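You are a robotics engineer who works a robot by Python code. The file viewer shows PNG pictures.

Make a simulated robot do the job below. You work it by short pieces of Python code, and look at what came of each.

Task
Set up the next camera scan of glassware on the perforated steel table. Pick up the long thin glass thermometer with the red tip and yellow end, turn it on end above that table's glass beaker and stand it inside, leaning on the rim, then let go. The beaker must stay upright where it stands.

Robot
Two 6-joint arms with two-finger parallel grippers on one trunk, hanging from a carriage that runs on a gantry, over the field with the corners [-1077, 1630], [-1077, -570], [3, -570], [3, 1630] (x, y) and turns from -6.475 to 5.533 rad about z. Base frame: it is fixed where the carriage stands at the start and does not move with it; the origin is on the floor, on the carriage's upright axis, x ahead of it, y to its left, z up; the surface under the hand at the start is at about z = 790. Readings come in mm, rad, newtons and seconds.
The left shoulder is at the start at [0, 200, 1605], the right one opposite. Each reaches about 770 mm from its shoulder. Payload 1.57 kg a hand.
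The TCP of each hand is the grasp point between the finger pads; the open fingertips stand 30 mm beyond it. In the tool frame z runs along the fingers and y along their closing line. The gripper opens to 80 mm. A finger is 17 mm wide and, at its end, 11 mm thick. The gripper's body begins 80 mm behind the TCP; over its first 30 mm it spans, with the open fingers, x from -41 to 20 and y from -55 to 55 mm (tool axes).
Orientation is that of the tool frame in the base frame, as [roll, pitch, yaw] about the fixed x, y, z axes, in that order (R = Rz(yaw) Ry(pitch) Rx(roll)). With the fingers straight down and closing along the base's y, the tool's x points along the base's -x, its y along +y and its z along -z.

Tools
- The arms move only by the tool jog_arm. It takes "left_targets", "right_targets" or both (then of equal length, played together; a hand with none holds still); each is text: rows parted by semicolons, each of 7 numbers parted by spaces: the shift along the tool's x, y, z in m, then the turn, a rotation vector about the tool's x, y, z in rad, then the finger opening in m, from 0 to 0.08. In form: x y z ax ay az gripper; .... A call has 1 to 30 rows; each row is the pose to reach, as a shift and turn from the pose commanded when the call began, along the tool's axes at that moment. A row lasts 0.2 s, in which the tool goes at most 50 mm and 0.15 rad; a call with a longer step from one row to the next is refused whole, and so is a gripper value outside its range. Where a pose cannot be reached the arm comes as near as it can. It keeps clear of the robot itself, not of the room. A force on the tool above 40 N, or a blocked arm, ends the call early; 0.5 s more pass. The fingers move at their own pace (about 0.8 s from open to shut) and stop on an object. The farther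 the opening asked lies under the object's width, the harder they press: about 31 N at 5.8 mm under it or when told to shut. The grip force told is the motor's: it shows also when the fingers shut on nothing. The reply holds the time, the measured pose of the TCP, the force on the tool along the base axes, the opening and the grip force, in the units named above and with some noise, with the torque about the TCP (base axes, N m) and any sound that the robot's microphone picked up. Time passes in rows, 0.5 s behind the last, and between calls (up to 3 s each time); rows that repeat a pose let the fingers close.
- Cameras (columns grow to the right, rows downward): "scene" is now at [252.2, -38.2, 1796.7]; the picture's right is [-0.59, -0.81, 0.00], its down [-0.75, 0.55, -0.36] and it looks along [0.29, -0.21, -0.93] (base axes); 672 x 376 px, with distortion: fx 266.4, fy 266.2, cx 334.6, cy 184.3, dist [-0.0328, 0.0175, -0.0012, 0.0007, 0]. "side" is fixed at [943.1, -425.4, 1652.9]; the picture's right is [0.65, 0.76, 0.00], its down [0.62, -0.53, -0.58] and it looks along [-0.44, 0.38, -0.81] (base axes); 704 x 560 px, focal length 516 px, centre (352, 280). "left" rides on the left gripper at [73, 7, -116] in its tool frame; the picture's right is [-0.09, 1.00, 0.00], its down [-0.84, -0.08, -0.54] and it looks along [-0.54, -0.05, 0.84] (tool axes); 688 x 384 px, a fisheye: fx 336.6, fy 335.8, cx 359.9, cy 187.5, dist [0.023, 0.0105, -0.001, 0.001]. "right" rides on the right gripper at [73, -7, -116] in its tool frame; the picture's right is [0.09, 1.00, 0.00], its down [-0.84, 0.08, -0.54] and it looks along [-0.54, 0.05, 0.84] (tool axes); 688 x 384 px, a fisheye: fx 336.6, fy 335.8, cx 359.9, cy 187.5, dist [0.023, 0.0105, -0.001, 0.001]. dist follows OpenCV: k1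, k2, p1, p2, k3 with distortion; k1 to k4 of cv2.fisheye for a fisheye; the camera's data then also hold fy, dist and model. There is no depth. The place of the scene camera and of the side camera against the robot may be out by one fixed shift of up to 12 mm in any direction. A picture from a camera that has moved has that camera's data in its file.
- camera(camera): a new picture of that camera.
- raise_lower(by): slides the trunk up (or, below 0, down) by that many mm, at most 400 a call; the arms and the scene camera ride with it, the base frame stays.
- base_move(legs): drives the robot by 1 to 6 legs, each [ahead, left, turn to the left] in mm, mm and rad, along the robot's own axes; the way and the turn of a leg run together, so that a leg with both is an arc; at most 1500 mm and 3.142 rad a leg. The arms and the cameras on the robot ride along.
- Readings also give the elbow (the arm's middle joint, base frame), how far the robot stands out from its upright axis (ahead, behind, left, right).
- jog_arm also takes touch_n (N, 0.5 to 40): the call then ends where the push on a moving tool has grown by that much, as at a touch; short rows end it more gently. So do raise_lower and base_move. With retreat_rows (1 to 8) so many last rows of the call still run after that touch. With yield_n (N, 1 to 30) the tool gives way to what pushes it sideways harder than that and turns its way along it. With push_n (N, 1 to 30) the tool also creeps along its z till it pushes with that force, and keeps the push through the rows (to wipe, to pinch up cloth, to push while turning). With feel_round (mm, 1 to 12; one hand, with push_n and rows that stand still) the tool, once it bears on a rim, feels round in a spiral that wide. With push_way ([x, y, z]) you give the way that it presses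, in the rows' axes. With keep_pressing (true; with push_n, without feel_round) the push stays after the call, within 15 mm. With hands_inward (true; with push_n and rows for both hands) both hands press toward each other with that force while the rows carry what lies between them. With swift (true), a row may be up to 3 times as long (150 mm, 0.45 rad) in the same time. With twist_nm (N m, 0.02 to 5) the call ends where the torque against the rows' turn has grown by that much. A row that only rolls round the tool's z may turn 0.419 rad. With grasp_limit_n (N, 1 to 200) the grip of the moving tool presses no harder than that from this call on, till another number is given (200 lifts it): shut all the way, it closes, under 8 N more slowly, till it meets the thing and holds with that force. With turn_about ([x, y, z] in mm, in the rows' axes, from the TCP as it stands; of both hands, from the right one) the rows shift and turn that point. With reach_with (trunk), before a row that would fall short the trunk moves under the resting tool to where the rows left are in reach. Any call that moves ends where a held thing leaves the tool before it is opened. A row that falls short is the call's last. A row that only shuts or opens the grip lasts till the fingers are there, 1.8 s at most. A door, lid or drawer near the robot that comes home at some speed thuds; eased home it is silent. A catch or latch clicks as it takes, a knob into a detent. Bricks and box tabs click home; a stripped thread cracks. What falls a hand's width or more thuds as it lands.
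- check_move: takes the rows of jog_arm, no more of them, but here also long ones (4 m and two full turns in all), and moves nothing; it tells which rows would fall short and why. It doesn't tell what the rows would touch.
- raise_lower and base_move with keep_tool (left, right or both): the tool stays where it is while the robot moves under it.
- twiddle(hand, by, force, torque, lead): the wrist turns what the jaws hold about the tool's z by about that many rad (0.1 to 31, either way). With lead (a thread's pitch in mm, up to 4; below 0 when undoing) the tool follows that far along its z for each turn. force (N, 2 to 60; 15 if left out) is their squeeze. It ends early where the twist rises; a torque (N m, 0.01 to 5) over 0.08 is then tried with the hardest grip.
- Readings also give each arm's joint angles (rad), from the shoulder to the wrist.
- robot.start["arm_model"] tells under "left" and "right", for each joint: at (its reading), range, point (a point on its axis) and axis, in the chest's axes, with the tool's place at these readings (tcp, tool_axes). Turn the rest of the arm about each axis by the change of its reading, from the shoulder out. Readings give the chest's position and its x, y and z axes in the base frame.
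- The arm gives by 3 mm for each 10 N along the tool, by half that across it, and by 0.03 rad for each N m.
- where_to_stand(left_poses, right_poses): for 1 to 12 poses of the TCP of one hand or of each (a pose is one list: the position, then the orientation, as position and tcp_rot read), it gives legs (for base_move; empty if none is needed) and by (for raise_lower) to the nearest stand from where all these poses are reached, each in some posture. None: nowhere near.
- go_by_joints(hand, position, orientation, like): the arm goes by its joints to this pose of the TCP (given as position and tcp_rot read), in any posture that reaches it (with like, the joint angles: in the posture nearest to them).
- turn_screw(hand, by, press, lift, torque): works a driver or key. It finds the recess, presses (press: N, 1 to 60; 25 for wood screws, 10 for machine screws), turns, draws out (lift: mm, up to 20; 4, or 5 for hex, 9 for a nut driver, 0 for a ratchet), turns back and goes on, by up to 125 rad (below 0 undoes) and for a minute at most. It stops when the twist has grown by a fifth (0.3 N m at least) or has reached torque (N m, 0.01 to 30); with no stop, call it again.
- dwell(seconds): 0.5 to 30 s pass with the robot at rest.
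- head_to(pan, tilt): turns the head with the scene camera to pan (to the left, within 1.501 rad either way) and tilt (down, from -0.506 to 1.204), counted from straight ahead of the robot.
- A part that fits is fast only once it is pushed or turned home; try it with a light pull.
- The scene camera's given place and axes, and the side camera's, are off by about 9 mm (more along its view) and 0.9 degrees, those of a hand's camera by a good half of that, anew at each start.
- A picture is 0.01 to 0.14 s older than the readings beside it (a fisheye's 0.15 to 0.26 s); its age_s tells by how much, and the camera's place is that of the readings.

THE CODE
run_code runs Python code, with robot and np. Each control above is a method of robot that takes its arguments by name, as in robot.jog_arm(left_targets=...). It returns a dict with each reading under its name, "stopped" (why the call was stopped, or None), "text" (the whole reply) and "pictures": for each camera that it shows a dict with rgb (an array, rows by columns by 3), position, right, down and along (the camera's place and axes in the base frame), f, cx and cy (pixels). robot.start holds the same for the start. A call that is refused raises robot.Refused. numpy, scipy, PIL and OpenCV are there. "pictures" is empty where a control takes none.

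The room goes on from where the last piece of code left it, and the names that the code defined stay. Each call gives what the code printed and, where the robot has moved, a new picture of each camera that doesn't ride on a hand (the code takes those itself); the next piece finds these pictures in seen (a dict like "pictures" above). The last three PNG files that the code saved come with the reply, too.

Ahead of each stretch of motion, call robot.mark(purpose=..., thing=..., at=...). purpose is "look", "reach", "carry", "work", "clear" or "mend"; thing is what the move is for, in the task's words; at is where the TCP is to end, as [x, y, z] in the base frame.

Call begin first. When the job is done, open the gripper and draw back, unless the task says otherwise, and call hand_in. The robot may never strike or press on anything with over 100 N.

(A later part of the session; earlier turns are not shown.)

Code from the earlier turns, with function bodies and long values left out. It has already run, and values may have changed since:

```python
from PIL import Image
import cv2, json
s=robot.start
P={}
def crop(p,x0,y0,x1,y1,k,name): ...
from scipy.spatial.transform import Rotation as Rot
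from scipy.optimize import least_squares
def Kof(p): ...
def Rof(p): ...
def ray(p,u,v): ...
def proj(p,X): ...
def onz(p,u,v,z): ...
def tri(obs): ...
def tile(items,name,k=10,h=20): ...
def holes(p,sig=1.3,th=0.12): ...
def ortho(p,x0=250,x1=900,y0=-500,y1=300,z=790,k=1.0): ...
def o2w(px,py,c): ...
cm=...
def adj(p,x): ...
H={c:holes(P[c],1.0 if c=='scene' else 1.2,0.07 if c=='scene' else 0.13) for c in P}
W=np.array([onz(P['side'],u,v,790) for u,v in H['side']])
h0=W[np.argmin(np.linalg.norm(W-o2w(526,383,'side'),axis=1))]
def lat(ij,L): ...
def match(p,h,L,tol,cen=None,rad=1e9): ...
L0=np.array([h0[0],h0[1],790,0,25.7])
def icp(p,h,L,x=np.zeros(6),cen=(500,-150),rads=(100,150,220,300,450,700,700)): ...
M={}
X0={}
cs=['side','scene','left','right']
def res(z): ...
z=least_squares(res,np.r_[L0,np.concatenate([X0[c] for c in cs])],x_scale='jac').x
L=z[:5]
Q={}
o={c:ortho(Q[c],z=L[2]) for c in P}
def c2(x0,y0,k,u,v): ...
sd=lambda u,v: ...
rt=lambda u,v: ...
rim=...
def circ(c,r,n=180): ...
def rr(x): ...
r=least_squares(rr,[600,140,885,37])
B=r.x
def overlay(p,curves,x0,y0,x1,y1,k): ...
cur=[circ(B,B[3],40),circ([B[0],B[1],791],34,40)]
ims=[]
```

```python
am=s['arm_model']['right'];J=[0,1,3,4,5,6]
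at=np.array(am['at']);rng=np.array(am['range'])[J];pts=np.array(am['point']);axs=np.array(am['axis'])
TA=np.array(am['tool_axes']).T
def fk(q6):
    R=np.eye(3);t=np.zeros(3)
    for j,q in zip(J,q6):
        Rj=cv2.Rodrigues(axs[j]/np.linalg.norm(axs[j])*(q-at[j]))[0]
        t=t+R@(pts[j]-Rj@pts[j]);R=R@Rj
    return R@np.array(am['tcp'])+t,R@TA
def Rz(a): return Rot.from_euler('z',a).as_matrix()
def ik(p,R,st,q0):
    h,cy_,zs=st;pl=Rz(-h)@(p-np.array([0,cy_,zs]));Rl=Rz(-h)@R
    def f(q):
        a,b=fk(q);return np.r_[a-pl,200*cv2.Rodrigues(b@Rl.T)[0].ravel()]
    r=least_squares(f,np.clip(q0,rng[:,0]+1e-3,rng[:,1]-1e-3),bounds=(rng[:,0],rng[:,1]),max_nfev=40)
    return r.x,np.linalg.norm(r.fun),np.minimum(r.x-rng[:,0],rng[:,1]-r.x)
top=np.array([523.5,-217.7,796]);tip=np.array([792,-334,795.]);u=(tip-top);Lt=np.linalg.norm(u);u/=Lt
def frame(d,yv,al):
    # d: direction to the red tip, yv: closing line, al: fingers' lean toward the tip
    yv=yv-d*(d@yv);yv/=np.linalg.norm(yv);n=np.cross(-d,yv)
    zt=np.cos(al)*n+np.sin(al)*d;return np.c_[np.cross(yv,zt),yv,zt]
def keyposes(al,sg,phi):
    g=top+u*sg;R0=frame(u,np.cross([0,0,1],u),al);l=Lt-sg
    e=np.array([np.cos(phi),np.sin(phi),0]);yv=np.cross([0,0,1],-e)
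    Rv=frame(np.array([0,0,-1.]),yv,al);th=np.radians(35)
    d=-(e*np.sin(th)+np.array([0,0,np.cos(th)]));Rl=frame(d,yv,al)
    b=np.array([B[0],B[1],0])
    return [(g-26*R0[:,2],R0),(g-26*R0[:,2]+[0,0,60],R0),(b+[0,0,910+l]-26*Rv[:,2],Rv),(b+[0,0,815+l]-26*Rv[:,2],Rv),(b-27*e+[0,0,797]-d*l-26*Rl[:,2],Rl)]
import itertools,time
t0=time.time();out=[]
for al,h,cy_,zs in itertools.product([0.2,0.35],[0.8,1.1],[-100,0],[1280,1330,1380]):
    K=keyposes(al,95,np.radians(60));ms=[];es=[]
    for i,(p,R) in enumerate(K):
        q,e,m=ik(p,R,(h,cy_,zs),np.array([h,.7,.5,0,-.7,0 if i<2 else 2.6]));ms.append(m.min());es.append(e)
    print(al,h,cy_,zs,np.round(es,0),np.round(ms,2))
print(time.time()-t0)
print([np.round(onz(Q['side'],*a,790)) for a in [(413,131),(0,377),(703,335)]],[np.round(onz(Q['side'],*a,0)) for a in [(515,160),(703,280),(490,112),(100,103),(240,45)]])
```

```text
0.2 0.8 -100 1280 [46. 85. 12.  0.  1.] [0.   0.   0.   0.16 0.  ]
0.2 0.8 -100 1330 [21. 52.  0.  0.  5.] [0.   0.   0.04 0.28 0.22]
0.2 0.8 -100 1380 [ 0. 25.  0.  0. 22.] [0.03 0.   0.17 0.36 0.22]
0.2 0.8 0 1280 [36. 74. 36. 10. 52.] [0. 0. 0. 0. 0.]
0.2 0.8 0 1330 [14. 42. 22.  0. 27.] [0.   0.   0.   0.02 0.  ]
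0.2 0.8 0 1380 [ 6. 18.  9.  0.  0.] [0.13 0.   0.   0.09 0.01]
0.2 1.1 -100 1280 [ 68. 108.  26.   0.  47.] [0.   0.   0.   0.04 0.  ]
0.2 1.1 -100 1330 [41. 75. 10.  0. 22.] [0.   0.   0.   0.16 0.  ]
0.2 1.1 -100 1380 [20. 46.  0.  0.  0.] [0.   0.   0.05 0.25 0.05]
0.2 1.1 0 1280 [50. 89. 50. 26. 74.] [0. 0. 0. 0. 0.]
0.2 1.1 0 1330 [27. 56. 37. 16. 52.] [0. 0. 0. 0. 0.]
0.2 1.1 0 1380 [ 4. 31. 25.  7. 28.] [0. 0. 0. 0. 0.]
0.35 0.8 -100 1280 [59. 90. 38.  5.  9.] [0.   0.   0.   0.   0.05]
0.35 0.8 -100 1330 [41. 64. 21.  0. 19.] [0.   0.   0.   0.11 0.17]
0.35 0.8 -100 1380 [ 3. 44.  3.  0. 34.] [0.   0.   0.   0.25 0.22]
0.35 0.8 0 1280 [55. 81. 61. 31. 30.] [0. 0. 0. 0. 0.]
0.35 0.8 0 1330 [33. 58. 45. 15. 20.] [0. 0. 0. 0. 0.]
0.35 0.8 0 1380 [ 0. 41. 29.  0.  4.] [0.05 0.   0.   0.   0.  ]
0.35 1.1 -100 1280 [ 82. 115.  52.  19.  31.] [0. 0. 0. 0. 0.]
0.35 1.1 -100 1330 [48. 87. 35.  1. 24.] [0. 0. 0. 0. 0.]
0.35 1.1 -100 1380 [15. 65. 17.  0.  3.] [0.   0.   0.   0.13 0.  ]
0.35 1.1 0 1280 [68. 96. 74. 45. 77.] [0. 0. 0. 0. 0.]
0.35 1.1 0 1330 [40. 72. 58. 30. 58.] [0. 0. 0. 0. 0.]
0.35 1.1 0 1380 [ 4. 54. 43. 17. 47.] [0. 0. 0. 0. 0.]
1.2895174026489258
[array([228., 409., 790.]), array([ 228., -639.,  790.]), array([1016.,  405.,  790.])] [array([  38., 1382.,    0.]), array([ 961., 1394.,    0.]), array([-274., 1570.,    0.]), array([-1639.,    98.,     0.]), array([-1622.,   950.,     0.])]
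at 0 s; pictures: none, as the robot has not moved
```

```python
# analytic approx IK for search
sh=pts[1];el=pts[3];wr=pts[5]
l1=np.linalg.norm(el-sh);l2=np.linalg.norm(wr-el);l3=225.
ang=lambda v:np.arctan2(np.hypot(v[0],v[1]),-v[2])
o1=ang(el-sh)-at[1];o2=ang(wr-el)-at[1]-at[3];print(l1,l2,o1,o2)
def aik(p,R,st):
    h,cy_,zs=st[:3];cx_=st[3] if len(st)>3 else 0
    c,s_=np.cos(h),np.sin(h);Rh=np.array([[c,s_,0],[-s_,c,0],[0,0,1]])
    Rl=Rh@R;w=Rh@(p-np.array([cx_,cy_,zs]))-l3*Rl[:,2]-sh;D=np.linalg.norm(w)
    if D>=l1+l2: return None,l1+l2-D
    az=np.arctan2(w[1],w[0]);a=ang(w)
    a1=a-np.arccos((l1*l1+D*D-l2*l2)/(2*l1*D));a2=a+np.arccos((l2*l2+D*D-l1*l1)/(2*l2*D))
    q1=a1-o1;f=a2-o2;q3=f-q1
    er=np.array([np.cos(az),np.sin(az),0]);ey=np.array([-er[1],er[0],0]);ef=er*np.sin(f)-np.array([0,0,np.cos(f)]);eu=er*np.cos(f)+np.array([0,0,np.sin(f)])
    zt=Rl[:,2];q5=-np.arccos(np.clip(zt@ef,-1,1));q4=np.arctan2(zt@ey,-(zt@eu))
    ay=ey*np.cos(q4)+eu*np.sin(q4)
    q6=np.arctan2(np.cross(ay,Rl[:,1])@zt,ay@Rl[:,1])
    return np.array([-az,q1,q3,q4,q5,q6]),l1+l2-D
K=keyposes(.2,95,1.0)
for p,R in K:
    q,m=aik(p,R,(0.8,-100,1380))
    if q is not None:
        a,b=fk(q);print(q.round(2),m,(Rz(.8)@a+[0,-100,1380]-p).round(1),np.abs(Rz(.8)@b-R).max().round(3))
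out=[]
for al,sg,phi in itertools.product([0.1,0.2,0.3,0.4,0.5],[80,110],[20,50,80,110]):
    K=keyposes(al,sg,np.radians(phi));best=(-1e9,)
    for h,cy_,zs in itertools.product(np.arange(0,1.3,.2),range(-200,151,50),range(1250,1480,30)):
        ms=[];qs=[]
        for i in (0,2,4):
            q,m=aik(*K[i],(h,cy_,zs))
            if q is None: ms.append(-1);break
            ms.append(min(np.minimum(q-rng[:,0],rng[:,1]-q).min(),m/100));qs.append(q.round(2))
            if ms[-1]<best[0]:break
        if min(ms)>best[0]: best=(min(ms),round(h,2),cy_,zs,qs)
    print(al,sg,phi,round(best[0],2),*best[1:4],*best[4])
```

```text
304.70293730123444 237.47012443673836 0.10980139001958944 -0.14121127292562424
[ 0.79  0.73  0.37 -0.1  -0.93  0.47] 0.9988154191640888 [-0.  0.  0.] 0.0
[ 0.79  0.56  0.99 -0.08 -1.37  0.43] 36.316868653934705 [-0.  0.  0.] 0.0
[ 0.31  0.35  1.57  0.78 -0.75  2.4 ] 112.48513079477624 [ 0.   0.  -0.1] 0.0
[ 0.31  0.35  1.18  1.25 -0.53  1.83] 56.43978051633752 [-0.   0.1 -0.1] 0.0
0.1 80 20 -0.04 1.0 -100 1400 [ 1.08  0.68  0.41 -0.04 -1.    0.35] [ 0.07  0.21  1.66 -1.01 -0.7  -2.19] [ 0.25  0.82  0.54 -0.54 -0.61 -2.42]
0.1 80 50 -0.04 1.0 -100 1400 [ 1.08  0.68  0.41 -0.04 -1.    0.35] [ 0.47  0.16  1.73  0.72 -0.54  2.46] [ 0.36  0.78  0.62  0.33 -0.58  2.71]
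0.1 80 80 -0.29 1.2 -100 1400 [ 1.37  0.54  0.67 -0.03 -1.12  0.25] [ 1.02  0.37  1.42  1.39 -1.25  1.84] [ 0.7   0.72  0.74  0.78 -1.    1.97]
0.1 80 110 -0.78 1.2 -100 1340 [ 1.37  0.44  1.12 -0.02 -1.47  0.24] [ 1.04  1.05  0.37  1.44 -1.74  1.39] [ 0.74  1.    0.42  0.87 -1.38  1.53]
0.1 110 20 -0.17 1.2 0 1340 [ 1.61  0.82  0.41 -0.   -1.13  0.  ] [ 0.58 -0.12  2.18 -0.45 -0.65 -2.74] [ 0.68  0.3   1.62 -0.14 -1.07 -2.96]
0.1 110 50 -0.19 1.2 0 1340 [ 1.61  0.82  0.41 -0.   -1.13  0.  ] [ 1.11 -0.01  2.07  1.04 -0.96  2.27] [ 0.84  0.34  1.57  0.42 -1.15  2.6 ]
0.1 110 80 -0.25 1.2 -150 1370 [ 1.27  0.6   0.7  -0.03 -1.21  0.35] [ 0.89  0.41  1.35  1.36 -1.12  1.83] [ 0.63  0.82  0.56  0.8  -0.89  1.95]
0.1 110 110 -0.78 1.2 -100 1310 [ 1.39  0.55  1.06 -0.02 -1.51  0.22] [ 1.04  1.05  0.37  1.44 -1.74  1.39] [ 0.77  0.95  0.54  0.86 -1.46  1.56]
0.2 80 20 0.06 1.2 -100 1430 [ 1.36  0.52  0.54 -0.06 -0.88  0.29] [ 0.3   0.09  1.8  -0.85 -0.75 -2.33] [ 0.5   0.68  0.77 -0.35 -0.75 -2.62]
0.2 80 50 0.06 1.2 -100 1430 [ 1.36  0.52  0.54 -0.06 -0.88  0.29] [ 0.75  0.06  1.83  0.7  -0.67  2.47] [ 0.59  0.67  0.79  0.27 -0.73  2.74]
0.2 80 80 -0.3 1.2 -100 1430 [ 1.36  0.52  0.54 -0.06 -0.88  0.29] [ 1.01  0.37  1.39  1.29 -1.26  1.85] [ 0.67  0.88  0.35  0.78 -0.84  1.86]
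0.2 80 110 -0.8 1.2 -100 1340 [ 1.36  0.35  1.26 -0.05 -1.42  0.26] [ 1.04  0.97  0.64  1.37 -1.76  1.57] [ 0.7   0.97  0.56  0.76 -1.44  1.65]
0.2 110 20 0.01 1.2 -100 1400 [ 1.38  0.6   0.54 -0.06 -0.95  0.26] [ 0.3   0.09  1.8  -0.85 -0.75 -2.33] [ 0.49  0.58  0.97 -0.33 -0.86 -2.65]
0.2 110 50 0.01 1.2 -100 1400 [ 1.38  0.6   0.54 -0.06 -0.95  0.26] [ 0.75  0.06  1.83  0.7  -0.67  2.47] [ 0.6   0.57  0.99  0.25 -0.84  2.77]
0.2 110 80 -0.25 1.2 -150 1370 [ 1.25  0.48  0.92 -0.07 -1.21  0.38] [ 0.88  0.43  1.43  1.22 -1.17  1.98] [ 0.6   0.88  0.51  0.67 -0.92  2.06]
0.2 110 110 -0.78 1.2 -150 1250 [ 1.25  0.45  1.47 -0.07 -1.74  0.34] [ 0.94  1.05  0.73  1.39 -1.7   1.76] [ 0.65  1.12  0.5   0.75 -1.47  1.75]
0.3 80 20 0.08 1.2 -100 1430 [ 1.34  0.39  0.76 -0.1  -0.86  0.33] [ 0.31  0.12  1.86 -0.68 -0.88 -2.49] [ 0.52  0.78  0.65 -0.28 -0.81 -2.68]
0.3 80 50 0.1 1.2 -100 1430 [ 1.34  0.39  0.76 -0.1  -0.86  0.33] [ 0.74  0.1   1.89  0.55 -0.82  2.62] [ 0.58  0.77  0.67  0.22 -0.8   2.79]
0.3 80 80 -0.4 1.2 -100 1400 [ 1.34  0.32  1.02 -0.09 -1.05  0.3 ] [ 1.    0.41  1.56  1.14 -1.36  2.08] [ 0.64  0.83  0.67  0.54 -1.08  2.15]
0.3 80 110 -0.79 1.2 -150 1250 [ 1.19  0.28  1.72 -0.12 -1.73  0.38] [ 0.93  1.09  0.86  1.32 -1.75  1.92] [ 0.58  1.21  0.48  0.63 -1.5   1.86]
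0.3 110 20 0.04 1.0 -50 1400 [ 1.19  0.61  0.49 -0.09 -0.82  0.27] [ 0.19  0.13  1.86 -0.61 -0.84 -2.56] [ 0.35  0.69  0.84 -0.23 -0.9  -2.76]
0.3 110 50 0.04 1.0 -50 1400 [ 1.19  0.61  0.49 -0.09 -0.82  0.27] [ 0.61  0.13  1.85  0.63 -0.85  2.54] [ 0.44  0.69  0.83  0.24 -0.91  2.74]
0.3 110 80 -0.34 1.2 -150 1340 [ 1.23  0.35  1.23 -0.11 -1.3   0.4 ] [ 0.87  0.48  1.57  1.05 -1.3   2.2 ] [ 0.58  0.91  0.66  0.5  -1.11  2.25]
0.3 110 110 -0.77 1.2 -150 1250 [ 1.23  0.37  1.58 -0.11 -1.67  0.36] [ 0.93  1.06  0.8   1.3  -1.73  1.83] [ 0.61  1.16  0.48  0.64 -1.49  1.8 ]
0.4 80 20 -0.02 1.0 0 1430 [ 1.29  0.49  0.53 -0.08 -0.63  0.17] [ 0.33  0.07  2.03 -0.36 -0.98 -2.81] [ 0.46  0.73  0.79 -0.12 -0.98 -2.92]
0.4 80 50 -0.03 1.2 -100 1430 [ 1.32  0.3   0.87 -0.16 -0.79  0.38] [ 0.73  0.15  1.93  0.44 -0.99  2.72] [ 0.57  0.94  0.36  0.19 -0.76  2.8 ]
0.4 80 80 -0.47 1.2 -100 1400 [ 1.32  0.23  1.11 -0.13 -0.96  0.34] [ 0.97  0.44  1.61  1.03 -1.43  2.17] [ 0.61  0.93  0.52  0.45 -1.08  2.2 ]
0.4 80 110 -0.84 1.0 -50 1340 [ 1.15  0.25  1.34 -0.1  -1.21  0.27] [ 0.84  1.06  0.65  1.19 -1.8   1.63] [ 0.47  1.1   0.42  0.56 -1.42  1.7 ]
0.4 110 20 0.03 1.2 -100 1430 [ 1.34  0.47  0.56 -0.17 -0.66  0.38] [ 0.33  0.14  1.81 -0.61 -0.93 -2.52] [ 0.52  0.85  0.45 -0.25 -0.78 -2.68]
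0.4 110 50 0.04 1.2 -100 1430 [ 1.34  0.47  0.56 -0.17 -0.66  0.38] [ 0.73  0.12  1.84  0.48 -0.88  2.65] [ 0.58  0.83  0.49  0.19 -0.78  2.79]
0.4 110 80 -0.42 1.2 -100 1400 [ 1.34  0.36  0.91 -0.13 -0.89  0.33] [ 0.97  0.41  1.53  1.04 -1.38  2.08] [ 0.63  0.88  0.52  0.47 -1.05  2.15]
0.4 110 110 -0.8 1.2 -50 1400 [ 1.48  0.42  0.82 -0.07 -0.84  0.16] [ 1.11  0.95  0.5   1.14 -1.76  1.36] [ 0.75  0.9   0.48  0.57 -1.35  1.55]
0.5 80 20 -0.19 1.0 50 1430 [ 1.42  0.57  0.31  0.02 -0.38 -0.03] [ 0.5   0.05  2.16 -0.15 -1.15 -3.01] [ 0.57  0.71  0.88 -0.04 -1.14 -3.05]
0.5 80 50 -0.26 1.2 -50 1430 [ 1.46  0.27  0.86 -0.12 -0.64  0.23] [ 0.87  0.15  2.04  0.5  -1.22  2.68] [ 0.64  0.81  0.68  0.16 -1.06  2.78]
0.5 80 80 -0.6 1.2 -50 1430 [ 1.46  0.27  0.86 -0.12 -0.64  0.23] [ 1.08  0.42  1.62  1.   -1.56  2.12] [ 0.66  0.85  0.6   0.37 -1.17  2.19]
0.5 80 110 -0.84 1.2 -50 1430 [ 1.46  0.27  0.86 -0.12 -0.64  0.23] [ 1.09  0.89  0.73  1.07 -1.8   1.5 ] [ 0.67  0.95  0.39  0.47 -1.29  1.63]
0.5 110 20 -0.1 1.2 -50 1430 [ 1.47  0.45  0.55 -0.13 -0.51  0.24] [ 0.46  0.08  1.99 -0.39 -1.06 -2.75] [ 0.62  0.73  0.74 -0.12 -1.03 -2.87]
0.5 110 50 -0.15 1.2 -50 1430 [ 1.47  0.45  0.55 -0.13 -0.51  0.24] [ 0.87  0.11  1.95  0.53 -1.11  2.61] [ 0.66  0.74  0.73  0.17 -1.04  2.76]
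0.5 110 80 -0.54 1.2 -50 1430 [ 1.47  0.45  0.55 -0.13 -0.51  0.24] [ 1.08  0.39  1.53  1.   -1.5   2.02] [ 0.69  0.82  0.57  0.39 -1.11  2.13]
0.5 110 110 -0.83 0.8 0 1280 [ 1.    0.37  1.36 -0.1  -1.25  0.22] [ 0.66  1.3   0.34  1.07 -1.79  1.53] [ 0.31  1.21  0.35  0.46 -1.51  1.69]
at 0 s; pictures: none, as the robot has not moved
```

```python
for al,sg,phi,st in [(0.25,90,45,(1.2,-100,1415)),(0.25,95,45,(1.2,-100,1410)),(0.22,90,45,(1.2,-110,1415)),(0.25,90,50,(1.2,-100,1420))]:
    print(al,sg,phi,st)
    K=keyposes(al,sg,np.radians(phi))
    R1=frame(u,np.cross([0,0,1],u),al+.15);K[1]=(top+u*sg+[0,0,25]-26*R1[:,2],R1)
    for p,R in K:
        q,m=aik(p,R,st);print('  ',p.round(),None if q is None else q.round(2),round(m))
# sheet height check
for i in range(4):
    print(tri([(Q[c],*proj(P[c],o2w(*cm[c][i],c))[0]) for c in cs if cm[c][i]])[0])
crop(P['side'],135,170,255,290,8,'a.png');crop(P['right'],200,90,520,250,4,'b.png');crop(P['side'],320,30,440,150,8,'c.png')
```

```text
0.25 90 45 (1.2, -100, 1415)
   [ 600. -251.  821.] [ 1.35  0.45  0.74 -0.08 -0.95  0.29] 16
   [ 597. -249.  845.] [ 1.33  0.26  1.12 -0.13 -1.    0.33] 49
   [ 583.  123. 1119.] [ 0.67  0.06  1.91  0.4  -0.69  2.77] 173
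   [ 583.  123. 1024.] [ 0.67  0.04  1.53  0.79 -0.35  2.32] 105
   [651. 192. 983.] [ 0.58  0.66  0.87  0.14 -0.83  2.92] 25
0.25 95 45 (1.2, -100, 1410)
   [ 605. -253.  821.] [ 1.36  0.46  0.74 -0.07 -0.97  0.28] 16
   [ 601. -251.  845.] [ 1.33  0.27  1.12 -0.12 -1.01  0.32] 50
   [ 583.  123. 1114.] [ 0.67  0.06  1.91  0.4  -0.69  2.77] 173
   [ 583.  123. 1019.] [ 0.67  0.04  1.53  0.79 -0.35  2.32] 105
   [649. 190. 979.] [ 0.58  0.65  0.9   0.14 -0.85  2.93] 28
0.22 90 45 (1.2, -110, 1415)
   [ 601. -251.  821.] [ 1.33  0.48  0.7  -0.07 -0.97  0.31] 13
   [ 598. -250.  845.] [ 1.3   0.28  1.1  -0.13 -1.03  0.35] 47
   [ 582.  123. 1118.] [ 0.64  0.06  1.87  0.39 -0.63  2.77] 165
   [ 582.  123. 1023.] [ 0.64  0.06  1.48  0.88 -0.29  2.23] 97
   [651. 192. 982.] [ 0.56  0.67  0.83  0.14 -0.77  2.93] 22
0.25 90 50 (1.2, -100, 1420)
   [ 600. -251.  821.] [ 1.35  0.47  0.68 -0.08 -0.92  0.29] 12
   [ 597. -249.  845.] [ 1.33  0.27  1.08 -0.13 -0.97  0.33] 45
   [ 584.  122. 1119.] [ 0.74  0.08  1.87  0.62 -0.74  2.55] 164
   [ 584.  122. 1024.] [ 0.74  0.07  1.47  1.06 -0.47  2.03] 97
   [647. 196. 983.] [ 0.59  0.68  0.82  0.23 -0.82  2.78] 21
[542.9827219  192.22241228 791.19020181]
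[541.56595256  27.87924895 791.35076324]
[777.53884156 192.20077687 791.01093069]
[777.37346986  26.95577556 791.61501981]
at 0 s; pictures: a.png, b.png, c.png
```

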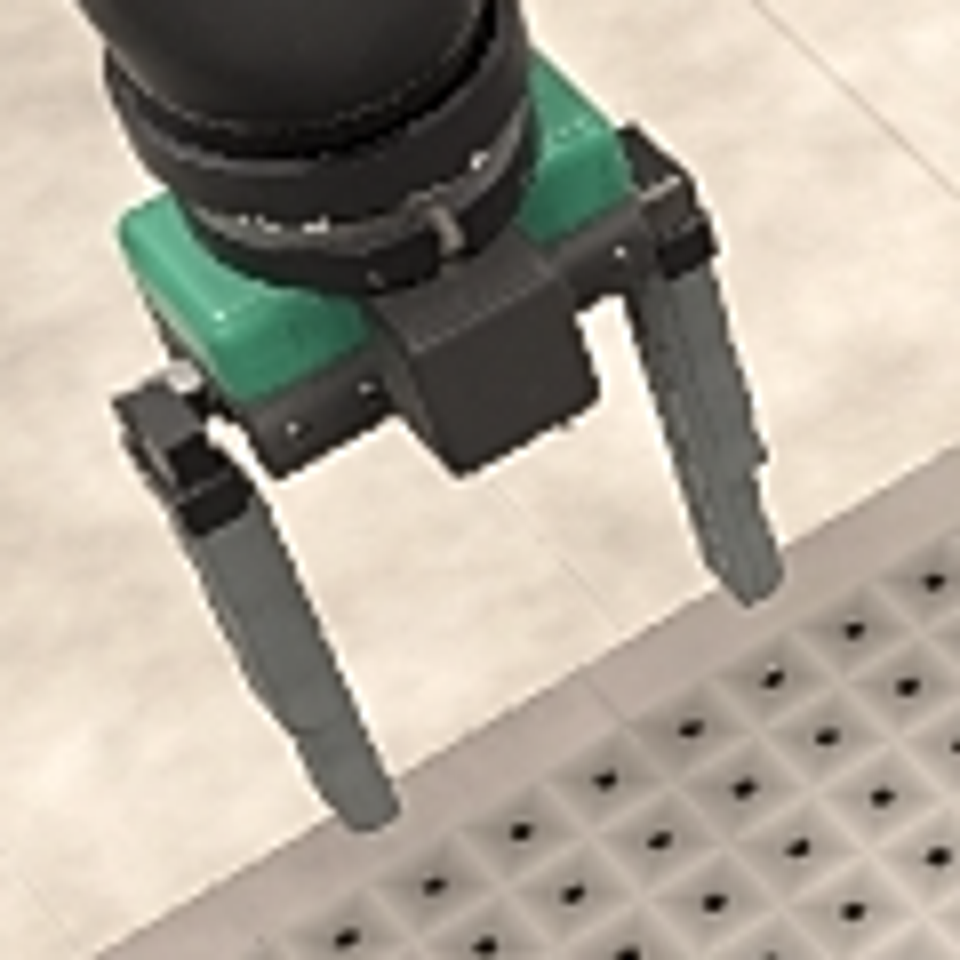

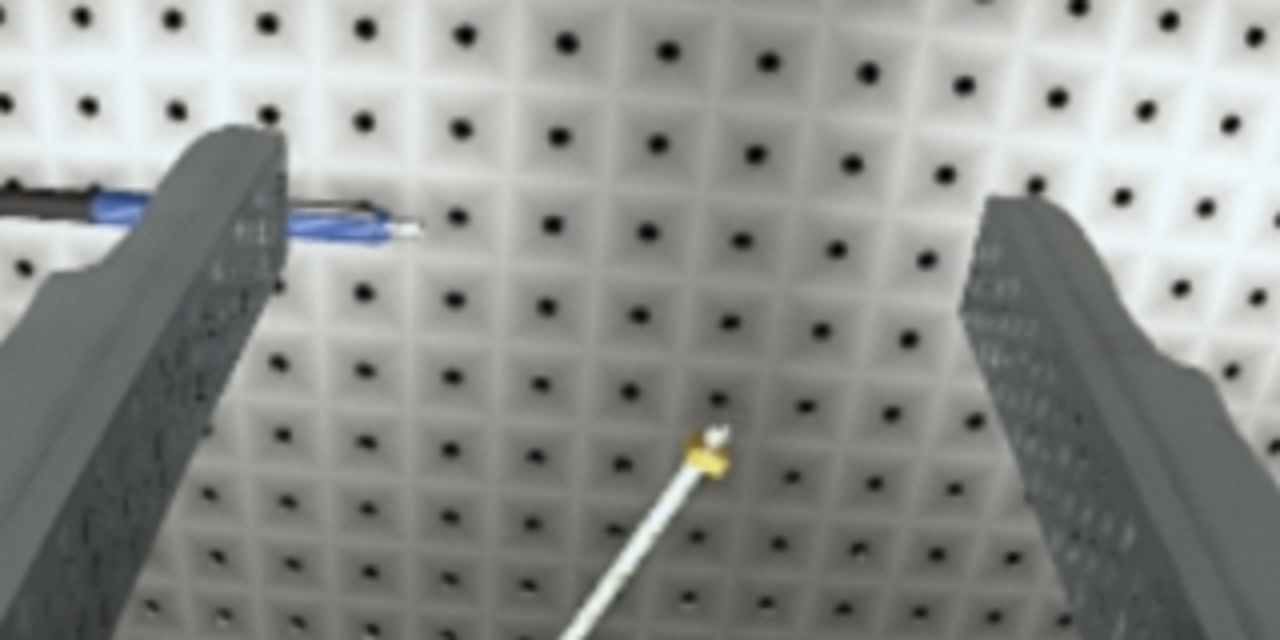

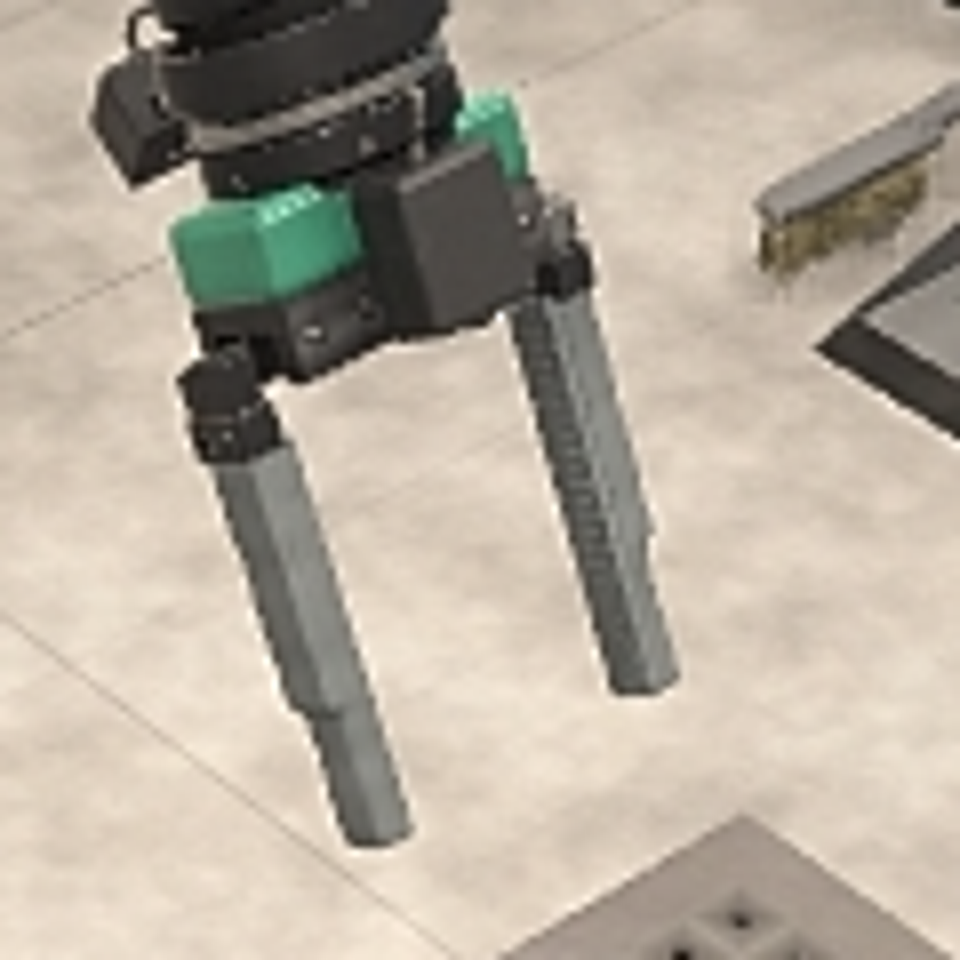

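```python
def show(r,h='right'):
    print(r['stopped'],r['t'],r[h+'_position'],r[h+'_tcp_rot'],'F',r[h+'_ft_force'],'T',r[h+'_wrist_torque'],'w',r[h+'_gripper_width'],r[h+'_finger_force'],r[h+'_joint angles'],r['chest position'],r['robot x, y, heading'])
robot.mark(purpose='reach',thing='thermometer',at=[597,-249,850])
r=robot.base_move(legs=[[-60,-88,1.2]]);print(r['text'])
```

```text
t: 3.5
left_position: [-75.7, 270.3, 1000.7]
left_tcp_rot: [3.139, 0.499, -1.927]
left_ft_force: [-0.3, 0.0, 0.1]
left_wrist_torque: [-0.03, 0.0, 0.0]
left_gripper_width: 80.0
left_finger_force: 0.1
left_joint angles: [0.0, -0.115, 0.0, 1.381, 0.0, -0.764, 0.002]
left_elbow: [-187.5, -32.1, 1301.8]
right_position: [369.9, 172.1, 1000.7]
right_tcp_rot: [-3.141, 0.002, -1.929]
right_ft_force: [0.4, 0.0, -0.4]
right_wrist_torque: [0.01, 0.02, -0.01]
right_gripper_width: 80.1
right_finger_force: 0.0
right_joint angles: [0.133, 0.667, 0.0, 0.293, 0.0, -0.96, -0.133]
right_elbow: [287.0, 21.0, 1388.3]
trunk travel left (down, up): [-604.0, 32.0]
robot x, y, heading: [-0.9, -100.9, 1.219]
stands out: [426.0, 94.0, 263.0, 306.0]
chest position: [0.2, -99.5, 1604.1]
chest axes: [[0.3493, 0.937, 0.0], [-0.937, 0.3493, 0.0], [-0.0001, 0.0, 1.0]]
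head pan, tilt: [-0.63, 1.201]
at 4 s; pictures: scene, side
```

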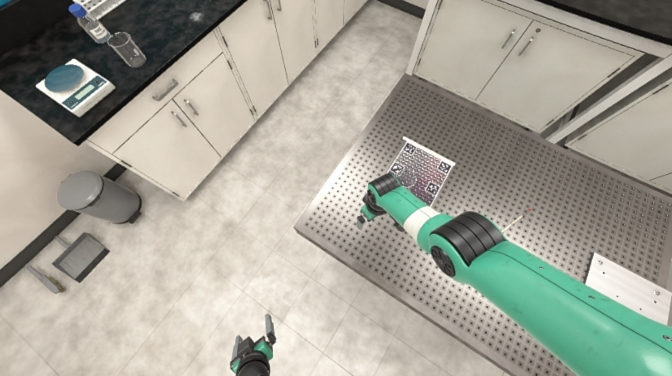

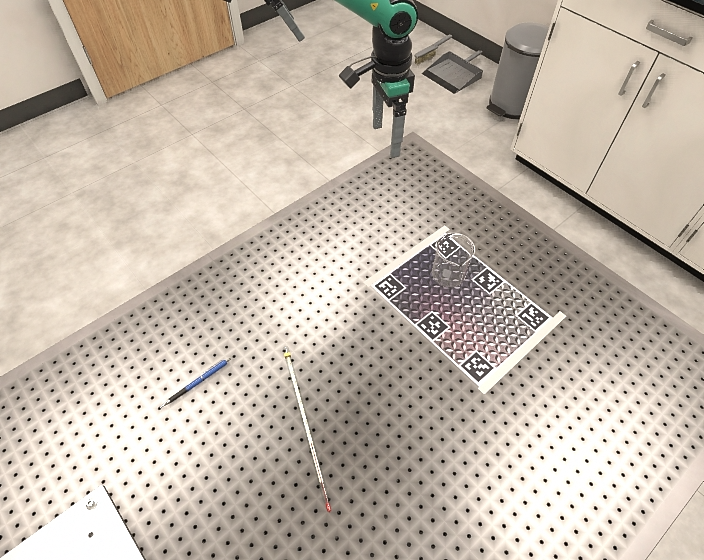

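```python
def pose(r): return np.array(r['right_position'],float),Rot.from_euler('xyz',r['right_tcp_rot']).as_matrix()
def snap(c='right'):
    r=robot.camera(camera=c);return r['pictures'][c]
rc=robot.camera(camera='right');print(rc.keys(),rc['text'])
p1=rc['pictures']['right'];Image.fromarray(p1['rgb']).save('a.png')
V=[P['right'],p1]
x,uv,ij,e=icp(p1,holes(p1,1.2,.13),L,cen=(370,200));print(x.round(4),len(uv),e)
def rows(p0,R0,path):
    out=[]
    for p,R,g in path:
        d=R0.T@(p-p0)/1000;a=Rot.from_matrix(R0.T@R).as_rotvec()
        out.append(' '.join('%.5f'%v for v in [*d,*a,g/1000]))
    return '; '.join(out)
def steps(p0,R0,path):
    pp=[(p0,R0)]+[x[:2] for x in path]
    return max(np.linalg.norm(b[0]-a[0]) for a,b in zip(pp,pp[1:])),max(Rot.from_matrix(a[1].T@b[1]).magnitude() for a,b in zip(pp,pp[1:]))
def stand(r):
    a=r['chest axes'][0];c=r['chest position'];return (np.arctan2(a[1],a[0]),c[1],c[2],c[0])
def wfk(q,st):
    a,b=fk(q);return Rz(st[0])@a+[st[3],st[1],st[2]],Rz(st[0])@b
def ease(n):
    t=np.arange(1,n+1)/n;return t*t*(3-2*t)
AL=0.25;SG=90;st=stand(r);p0,R0=pose(r)
Rp=frame(u,np.cross([0,0,1],u),AL+.15);pp=top+u*SG+[0,0,25+182]-26*Rp[:,2]
qa=np.array(r['right_joint angles'])[J];qb,_=aik(pp,Rp,st);print(qa,qb,wfk(qa,st)[0],p0)
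path=[(*wfk(qa+(qb-qa)*t+np.array([0,0,0,0,.05,0])*np.sin(np.pi*t),st),80-50*t) for t in ease(15)]
print(steps(p0,R0,path),[x[0].round() for x in path])
print(robot.check_move(right_targets=rows(p0,R0,path))['text'])
```

```text
dict_keys(['stopped', 'text', 'taken', 'pictures']) taken
[-5.9079  5.0874  0.6751 -0.0075 -0.0052  0.0032] 66 0.1546555790112198
[ 0.133  0.667  0.293  0.    -0.96  -0.133] [ 1.3516676   0.26615663  1.07316502 -0.12662162 -0.9596006   0.32384351] [369.28491507 172.26792996 999.58089133] [ 369.9  172.1 1000.7]
(np.float64(53.46530184110376), 0.16571246933317074) [array([375., 170., 999.]), array([393., 164., 999.]), array([418., 153., 998.]), array([451., 135., 998.]), array([486., 110., 999.]), array([ 521.,   76., 1000.]), array([ 553.,   35., 1002.]), array([ 579.,  -12., 1005.]), array([ 597.,  -62., 1009.]), array([ 606., -111., 1013.]), array([ 609., -156., 1017.]), array([ 607., -194., 1021.]), array([ 603., -224., 1024.]), array([ 599., -243., 1026.]), array([ 597., -249., 1027.])]
right hand would fall short: row 6, 7, 8, 9, 10, 11, 12, 13, 14, 15 (row 6: joint 3 at its end (1 is at the shoulder); short by 37.0 mm and 0.105 rad; another posture of the arm reaches the last pose; with reach_with the robot looks for a place from which the rows are in reach)
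at 4 s; pictures: scene, side, a.png
```

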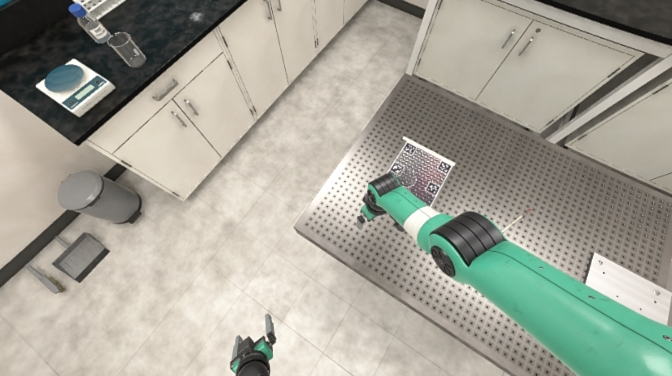

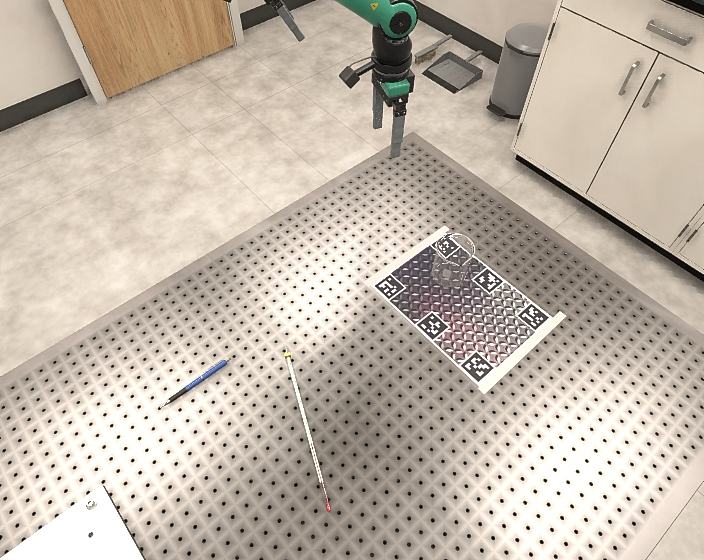

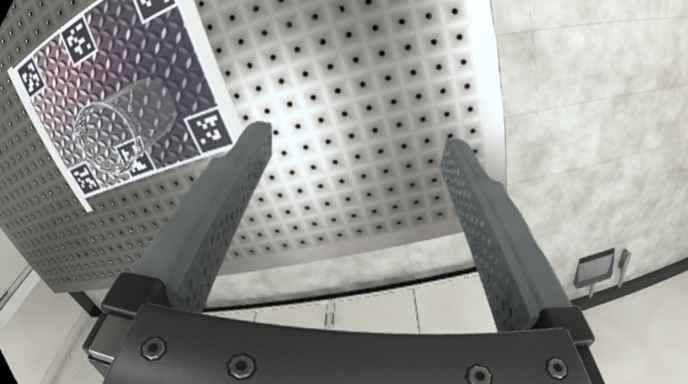

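```python
Rp=frame(u,np.cross([0,0,1],u),AL+.2);pp=top+u*SG+[0,0,25+182]-26*Rp[:,2]
qb,_=aik(pp,Rp,st);print(qb)
def mk(n,bump,pw):
    out=[]
    for i,t in enumerate(ease(n)):
        s_=(i+1)/n;t2=1-(1-s_)**pw
        w=np.array([t,t2,t2,t,t2,t])
        out.append((*wfk(qa+(qb-qa)*w+np.array([0,0,0,0,bump,0])*np.sin(np.pi*s_),st),80-50*t))
    return out
for a in [(18,.05,2),(18,.1,2),(18,.1,3)]:
    path=mk(*a);print(a,steps(p0,R0,path),robot.check_move(right_targets=rows(p0,R0,path))['text'])
    print([x[0].round() for x in path])
```

```text
[ 1.34214753  0.22920752  1.10470228 -0.15226258 -0.90832122  0.34838968]
(18, 0.05, 2) (np.float64(44.910018110804266), 0.13613251415672245) every row is in reach
[array([377., 177., 997.]), array([392., 177., 996.]), array([412., 171., 997.]), array([437., 160., 998.]), array([ 465.,  142., 1000.]), array([ 494.,  118., 1003.]), array([ 523.,   88., 1006.]), array([ 549.,   53., 1009.]), array([ 571.,   14., 1012.]), array([ 588.,  -27., 1015.]), array([ 601.,  -69., 1018.]), array([ 608., -110., 1021.]), array([ 611., -148., 1023.]), array([ 610., -182., 1025.]), array([ 607., -210., 1026.]), array([ 602., -231., 1027.]), array([ 598., -244., 1027.]), array([ 596., -249., 1026.])]
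(18, 0.1, 2) (np.float64(45.86627685714864), 0.1355456063819916) every row is in reach
[array([378., 179., 997.]), array([394., 180., 997.]), array([415., 176., 998.]), array([442., 165., 999.]), array([ 471.,  148., 1002.]), array([ 501.,  124., 1006.]), array([ 530.,   94., 1009.]), array([ 557.,   59., 1013.]), array([ 580.,   19., 1017.]), array([ 598.,  -23., 1020.]), array([ 610.,  -66., 1023.]), array([ 616., -108., 1025.]), array([ 618., -147., 1027.]), array([ 616., -181., 1028.]), array([ 612., -210., 1028.]), array([ 606., -231., 1028.]), array([ 600., -244., 1027.]), array([ 596., -249., 1026.])]
(18, 0.1, 3) (np.float64(45.85982028015488), 0.1343084122191929) every row is in reach
[array([379., 181., 997.]), array([396., 184., 997.]), array([418., 179., 999.]), array([ 444.,  168., 1003.]), array([ 473.,  151., 1008.]), array([ 503.,  126., 1012.]), array([ 532.,   95., 1017.]), array([ 558.,   59., 1021.]), array([ 580.,   20., 1025.]), array([ 598.,  -23., 1028.]), array([ 609.,  -66., 1030.]), array([ 616., -108., 1031.]), array([ 618., -147., 1031.]), array([ 616., -181., 1031.]), array([ 611., -210., 1030.]), array([ 606., -231., 1029.]), array([ 600., -244., 1028.]), array([ 596., -249., 1026.])]
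at 4 s; pictures: scene, side
```

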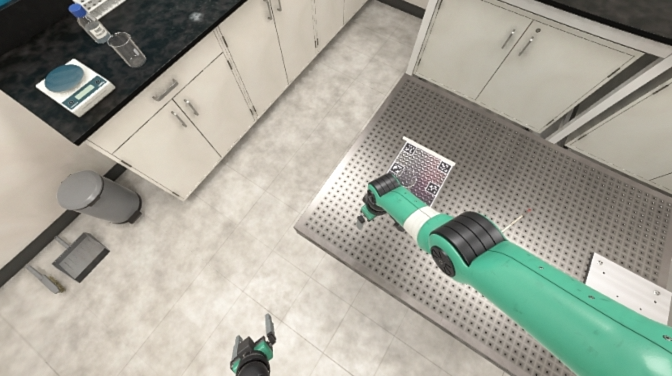

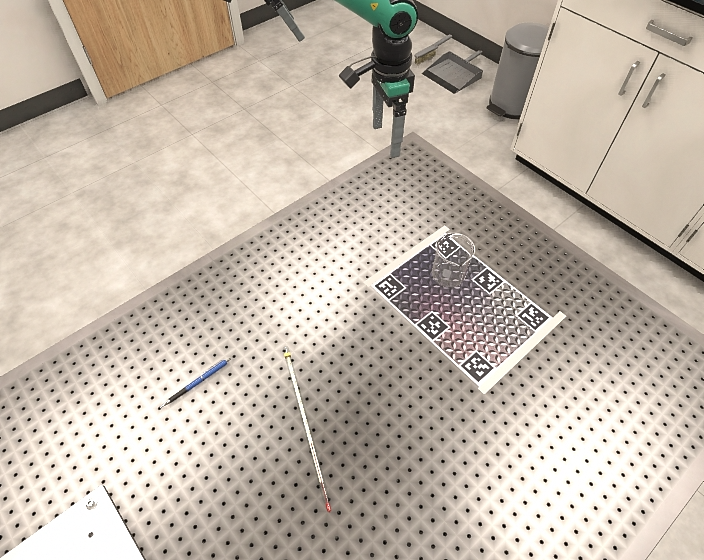

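```python
path=mk(18,.05,2)
robot.mark(purpose='reach',thing='thermometer',at=[float(v) for v in pp.round()])
r=robot.jog_arm(right_targets=rows(p0,R0,path));show(r)
p2=snap();V.append(p2);Image.fromarray(p2['rgb']).save('a.png');RS=[s,None,r]
```

```text
None 7.9 [596.5, -248.2, 1027.2] [-3.139, 0.447, 2.735] F [-0.2, 0.6, 0.6] T [0.0, 0.02, 0.01] w 29.0 0.1 [1.339, 0.232, 0.0, 1.101, -0.157, -0.908, 0.353] [0.2, -99.5, 1604.1] [-0.8, -100.9, 1.219]
at 8 s; pictures: scene, side, a.png
```

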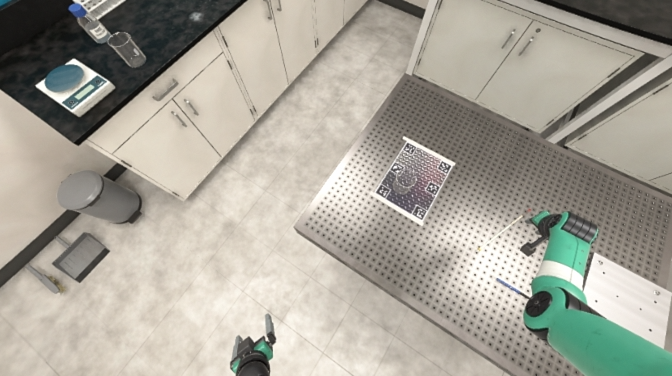

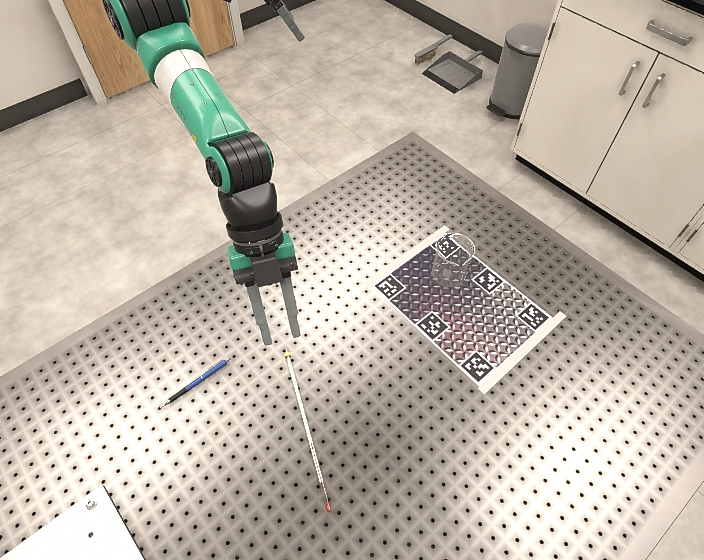

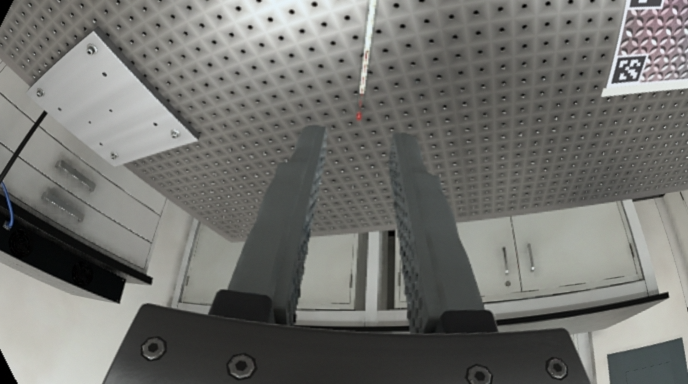

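```python
S2=dict(seen)
robot.mark(purpose='reach',thing='thermometer',at=[596,-249,846])
r=robot.raise_lower(by=-181);show(r)
p3=snap();V.append(p3);RS.append(r)
Image.fromarray(overlay(p3,[top+np.outer(np.linspace(0,Lt,20),u)],200,0,520,384,3)).save('a.png')
for p in V:
    c=onz(p,360,80,790)[:2]
    x,uv,ij,e=icp(p,holes(p,1.2 if p is not p3 else 2,.13),L,cen=c);print(x.round(4),len(uv),e,(Rof(p)@x[:3]).round(1),(Rof(p)@x[3:]).round(4))
```

```text
None 10.8 [596.1, -247.7, 845.0] [-3.139, 0.447, 2.735] F [0.0, 0.3, -0.7] T [-0.02, -0.02, -0.01] w 29.0 0.1 [1.339, 0.23, 0.0, 1.103, -0.155, -0.909, 0.351] [0.3, -99.5, 1423.3] [-0.8, -100.9, 1.219]
[-0.1733 -2.5597  0.4267 -0.0044 -0.0009 -0.0004] 338 0.2517364026530897 [-2.5 -0.1 -0.6] [-0.0005 -0.0039 -0.0021]
[-5.9079  5.0874  0.6751 -0.0075 -0.0052  0.0032] 66 0.15465562756732318 [7.  3.2 1.2] [ 0.0058 -0.0041 -0.0065]
[ 0.6623 -5.3247  1.3014 -0.0077 -0.0038 -0.0034] 194 0.30257654301640263 [-4.9  2.1  1.4] [-0.0059 -0.0063 -0.0033]
[ 17.4198 -13.1814 -10.2979   0.0037   0.0323   0.0874] 3 3.3848073029138894 [-6.6  1.9 23.2] [ 0.028   0.0719 -0.0523]
at 11 s; pictures: scene, side, a.png
```

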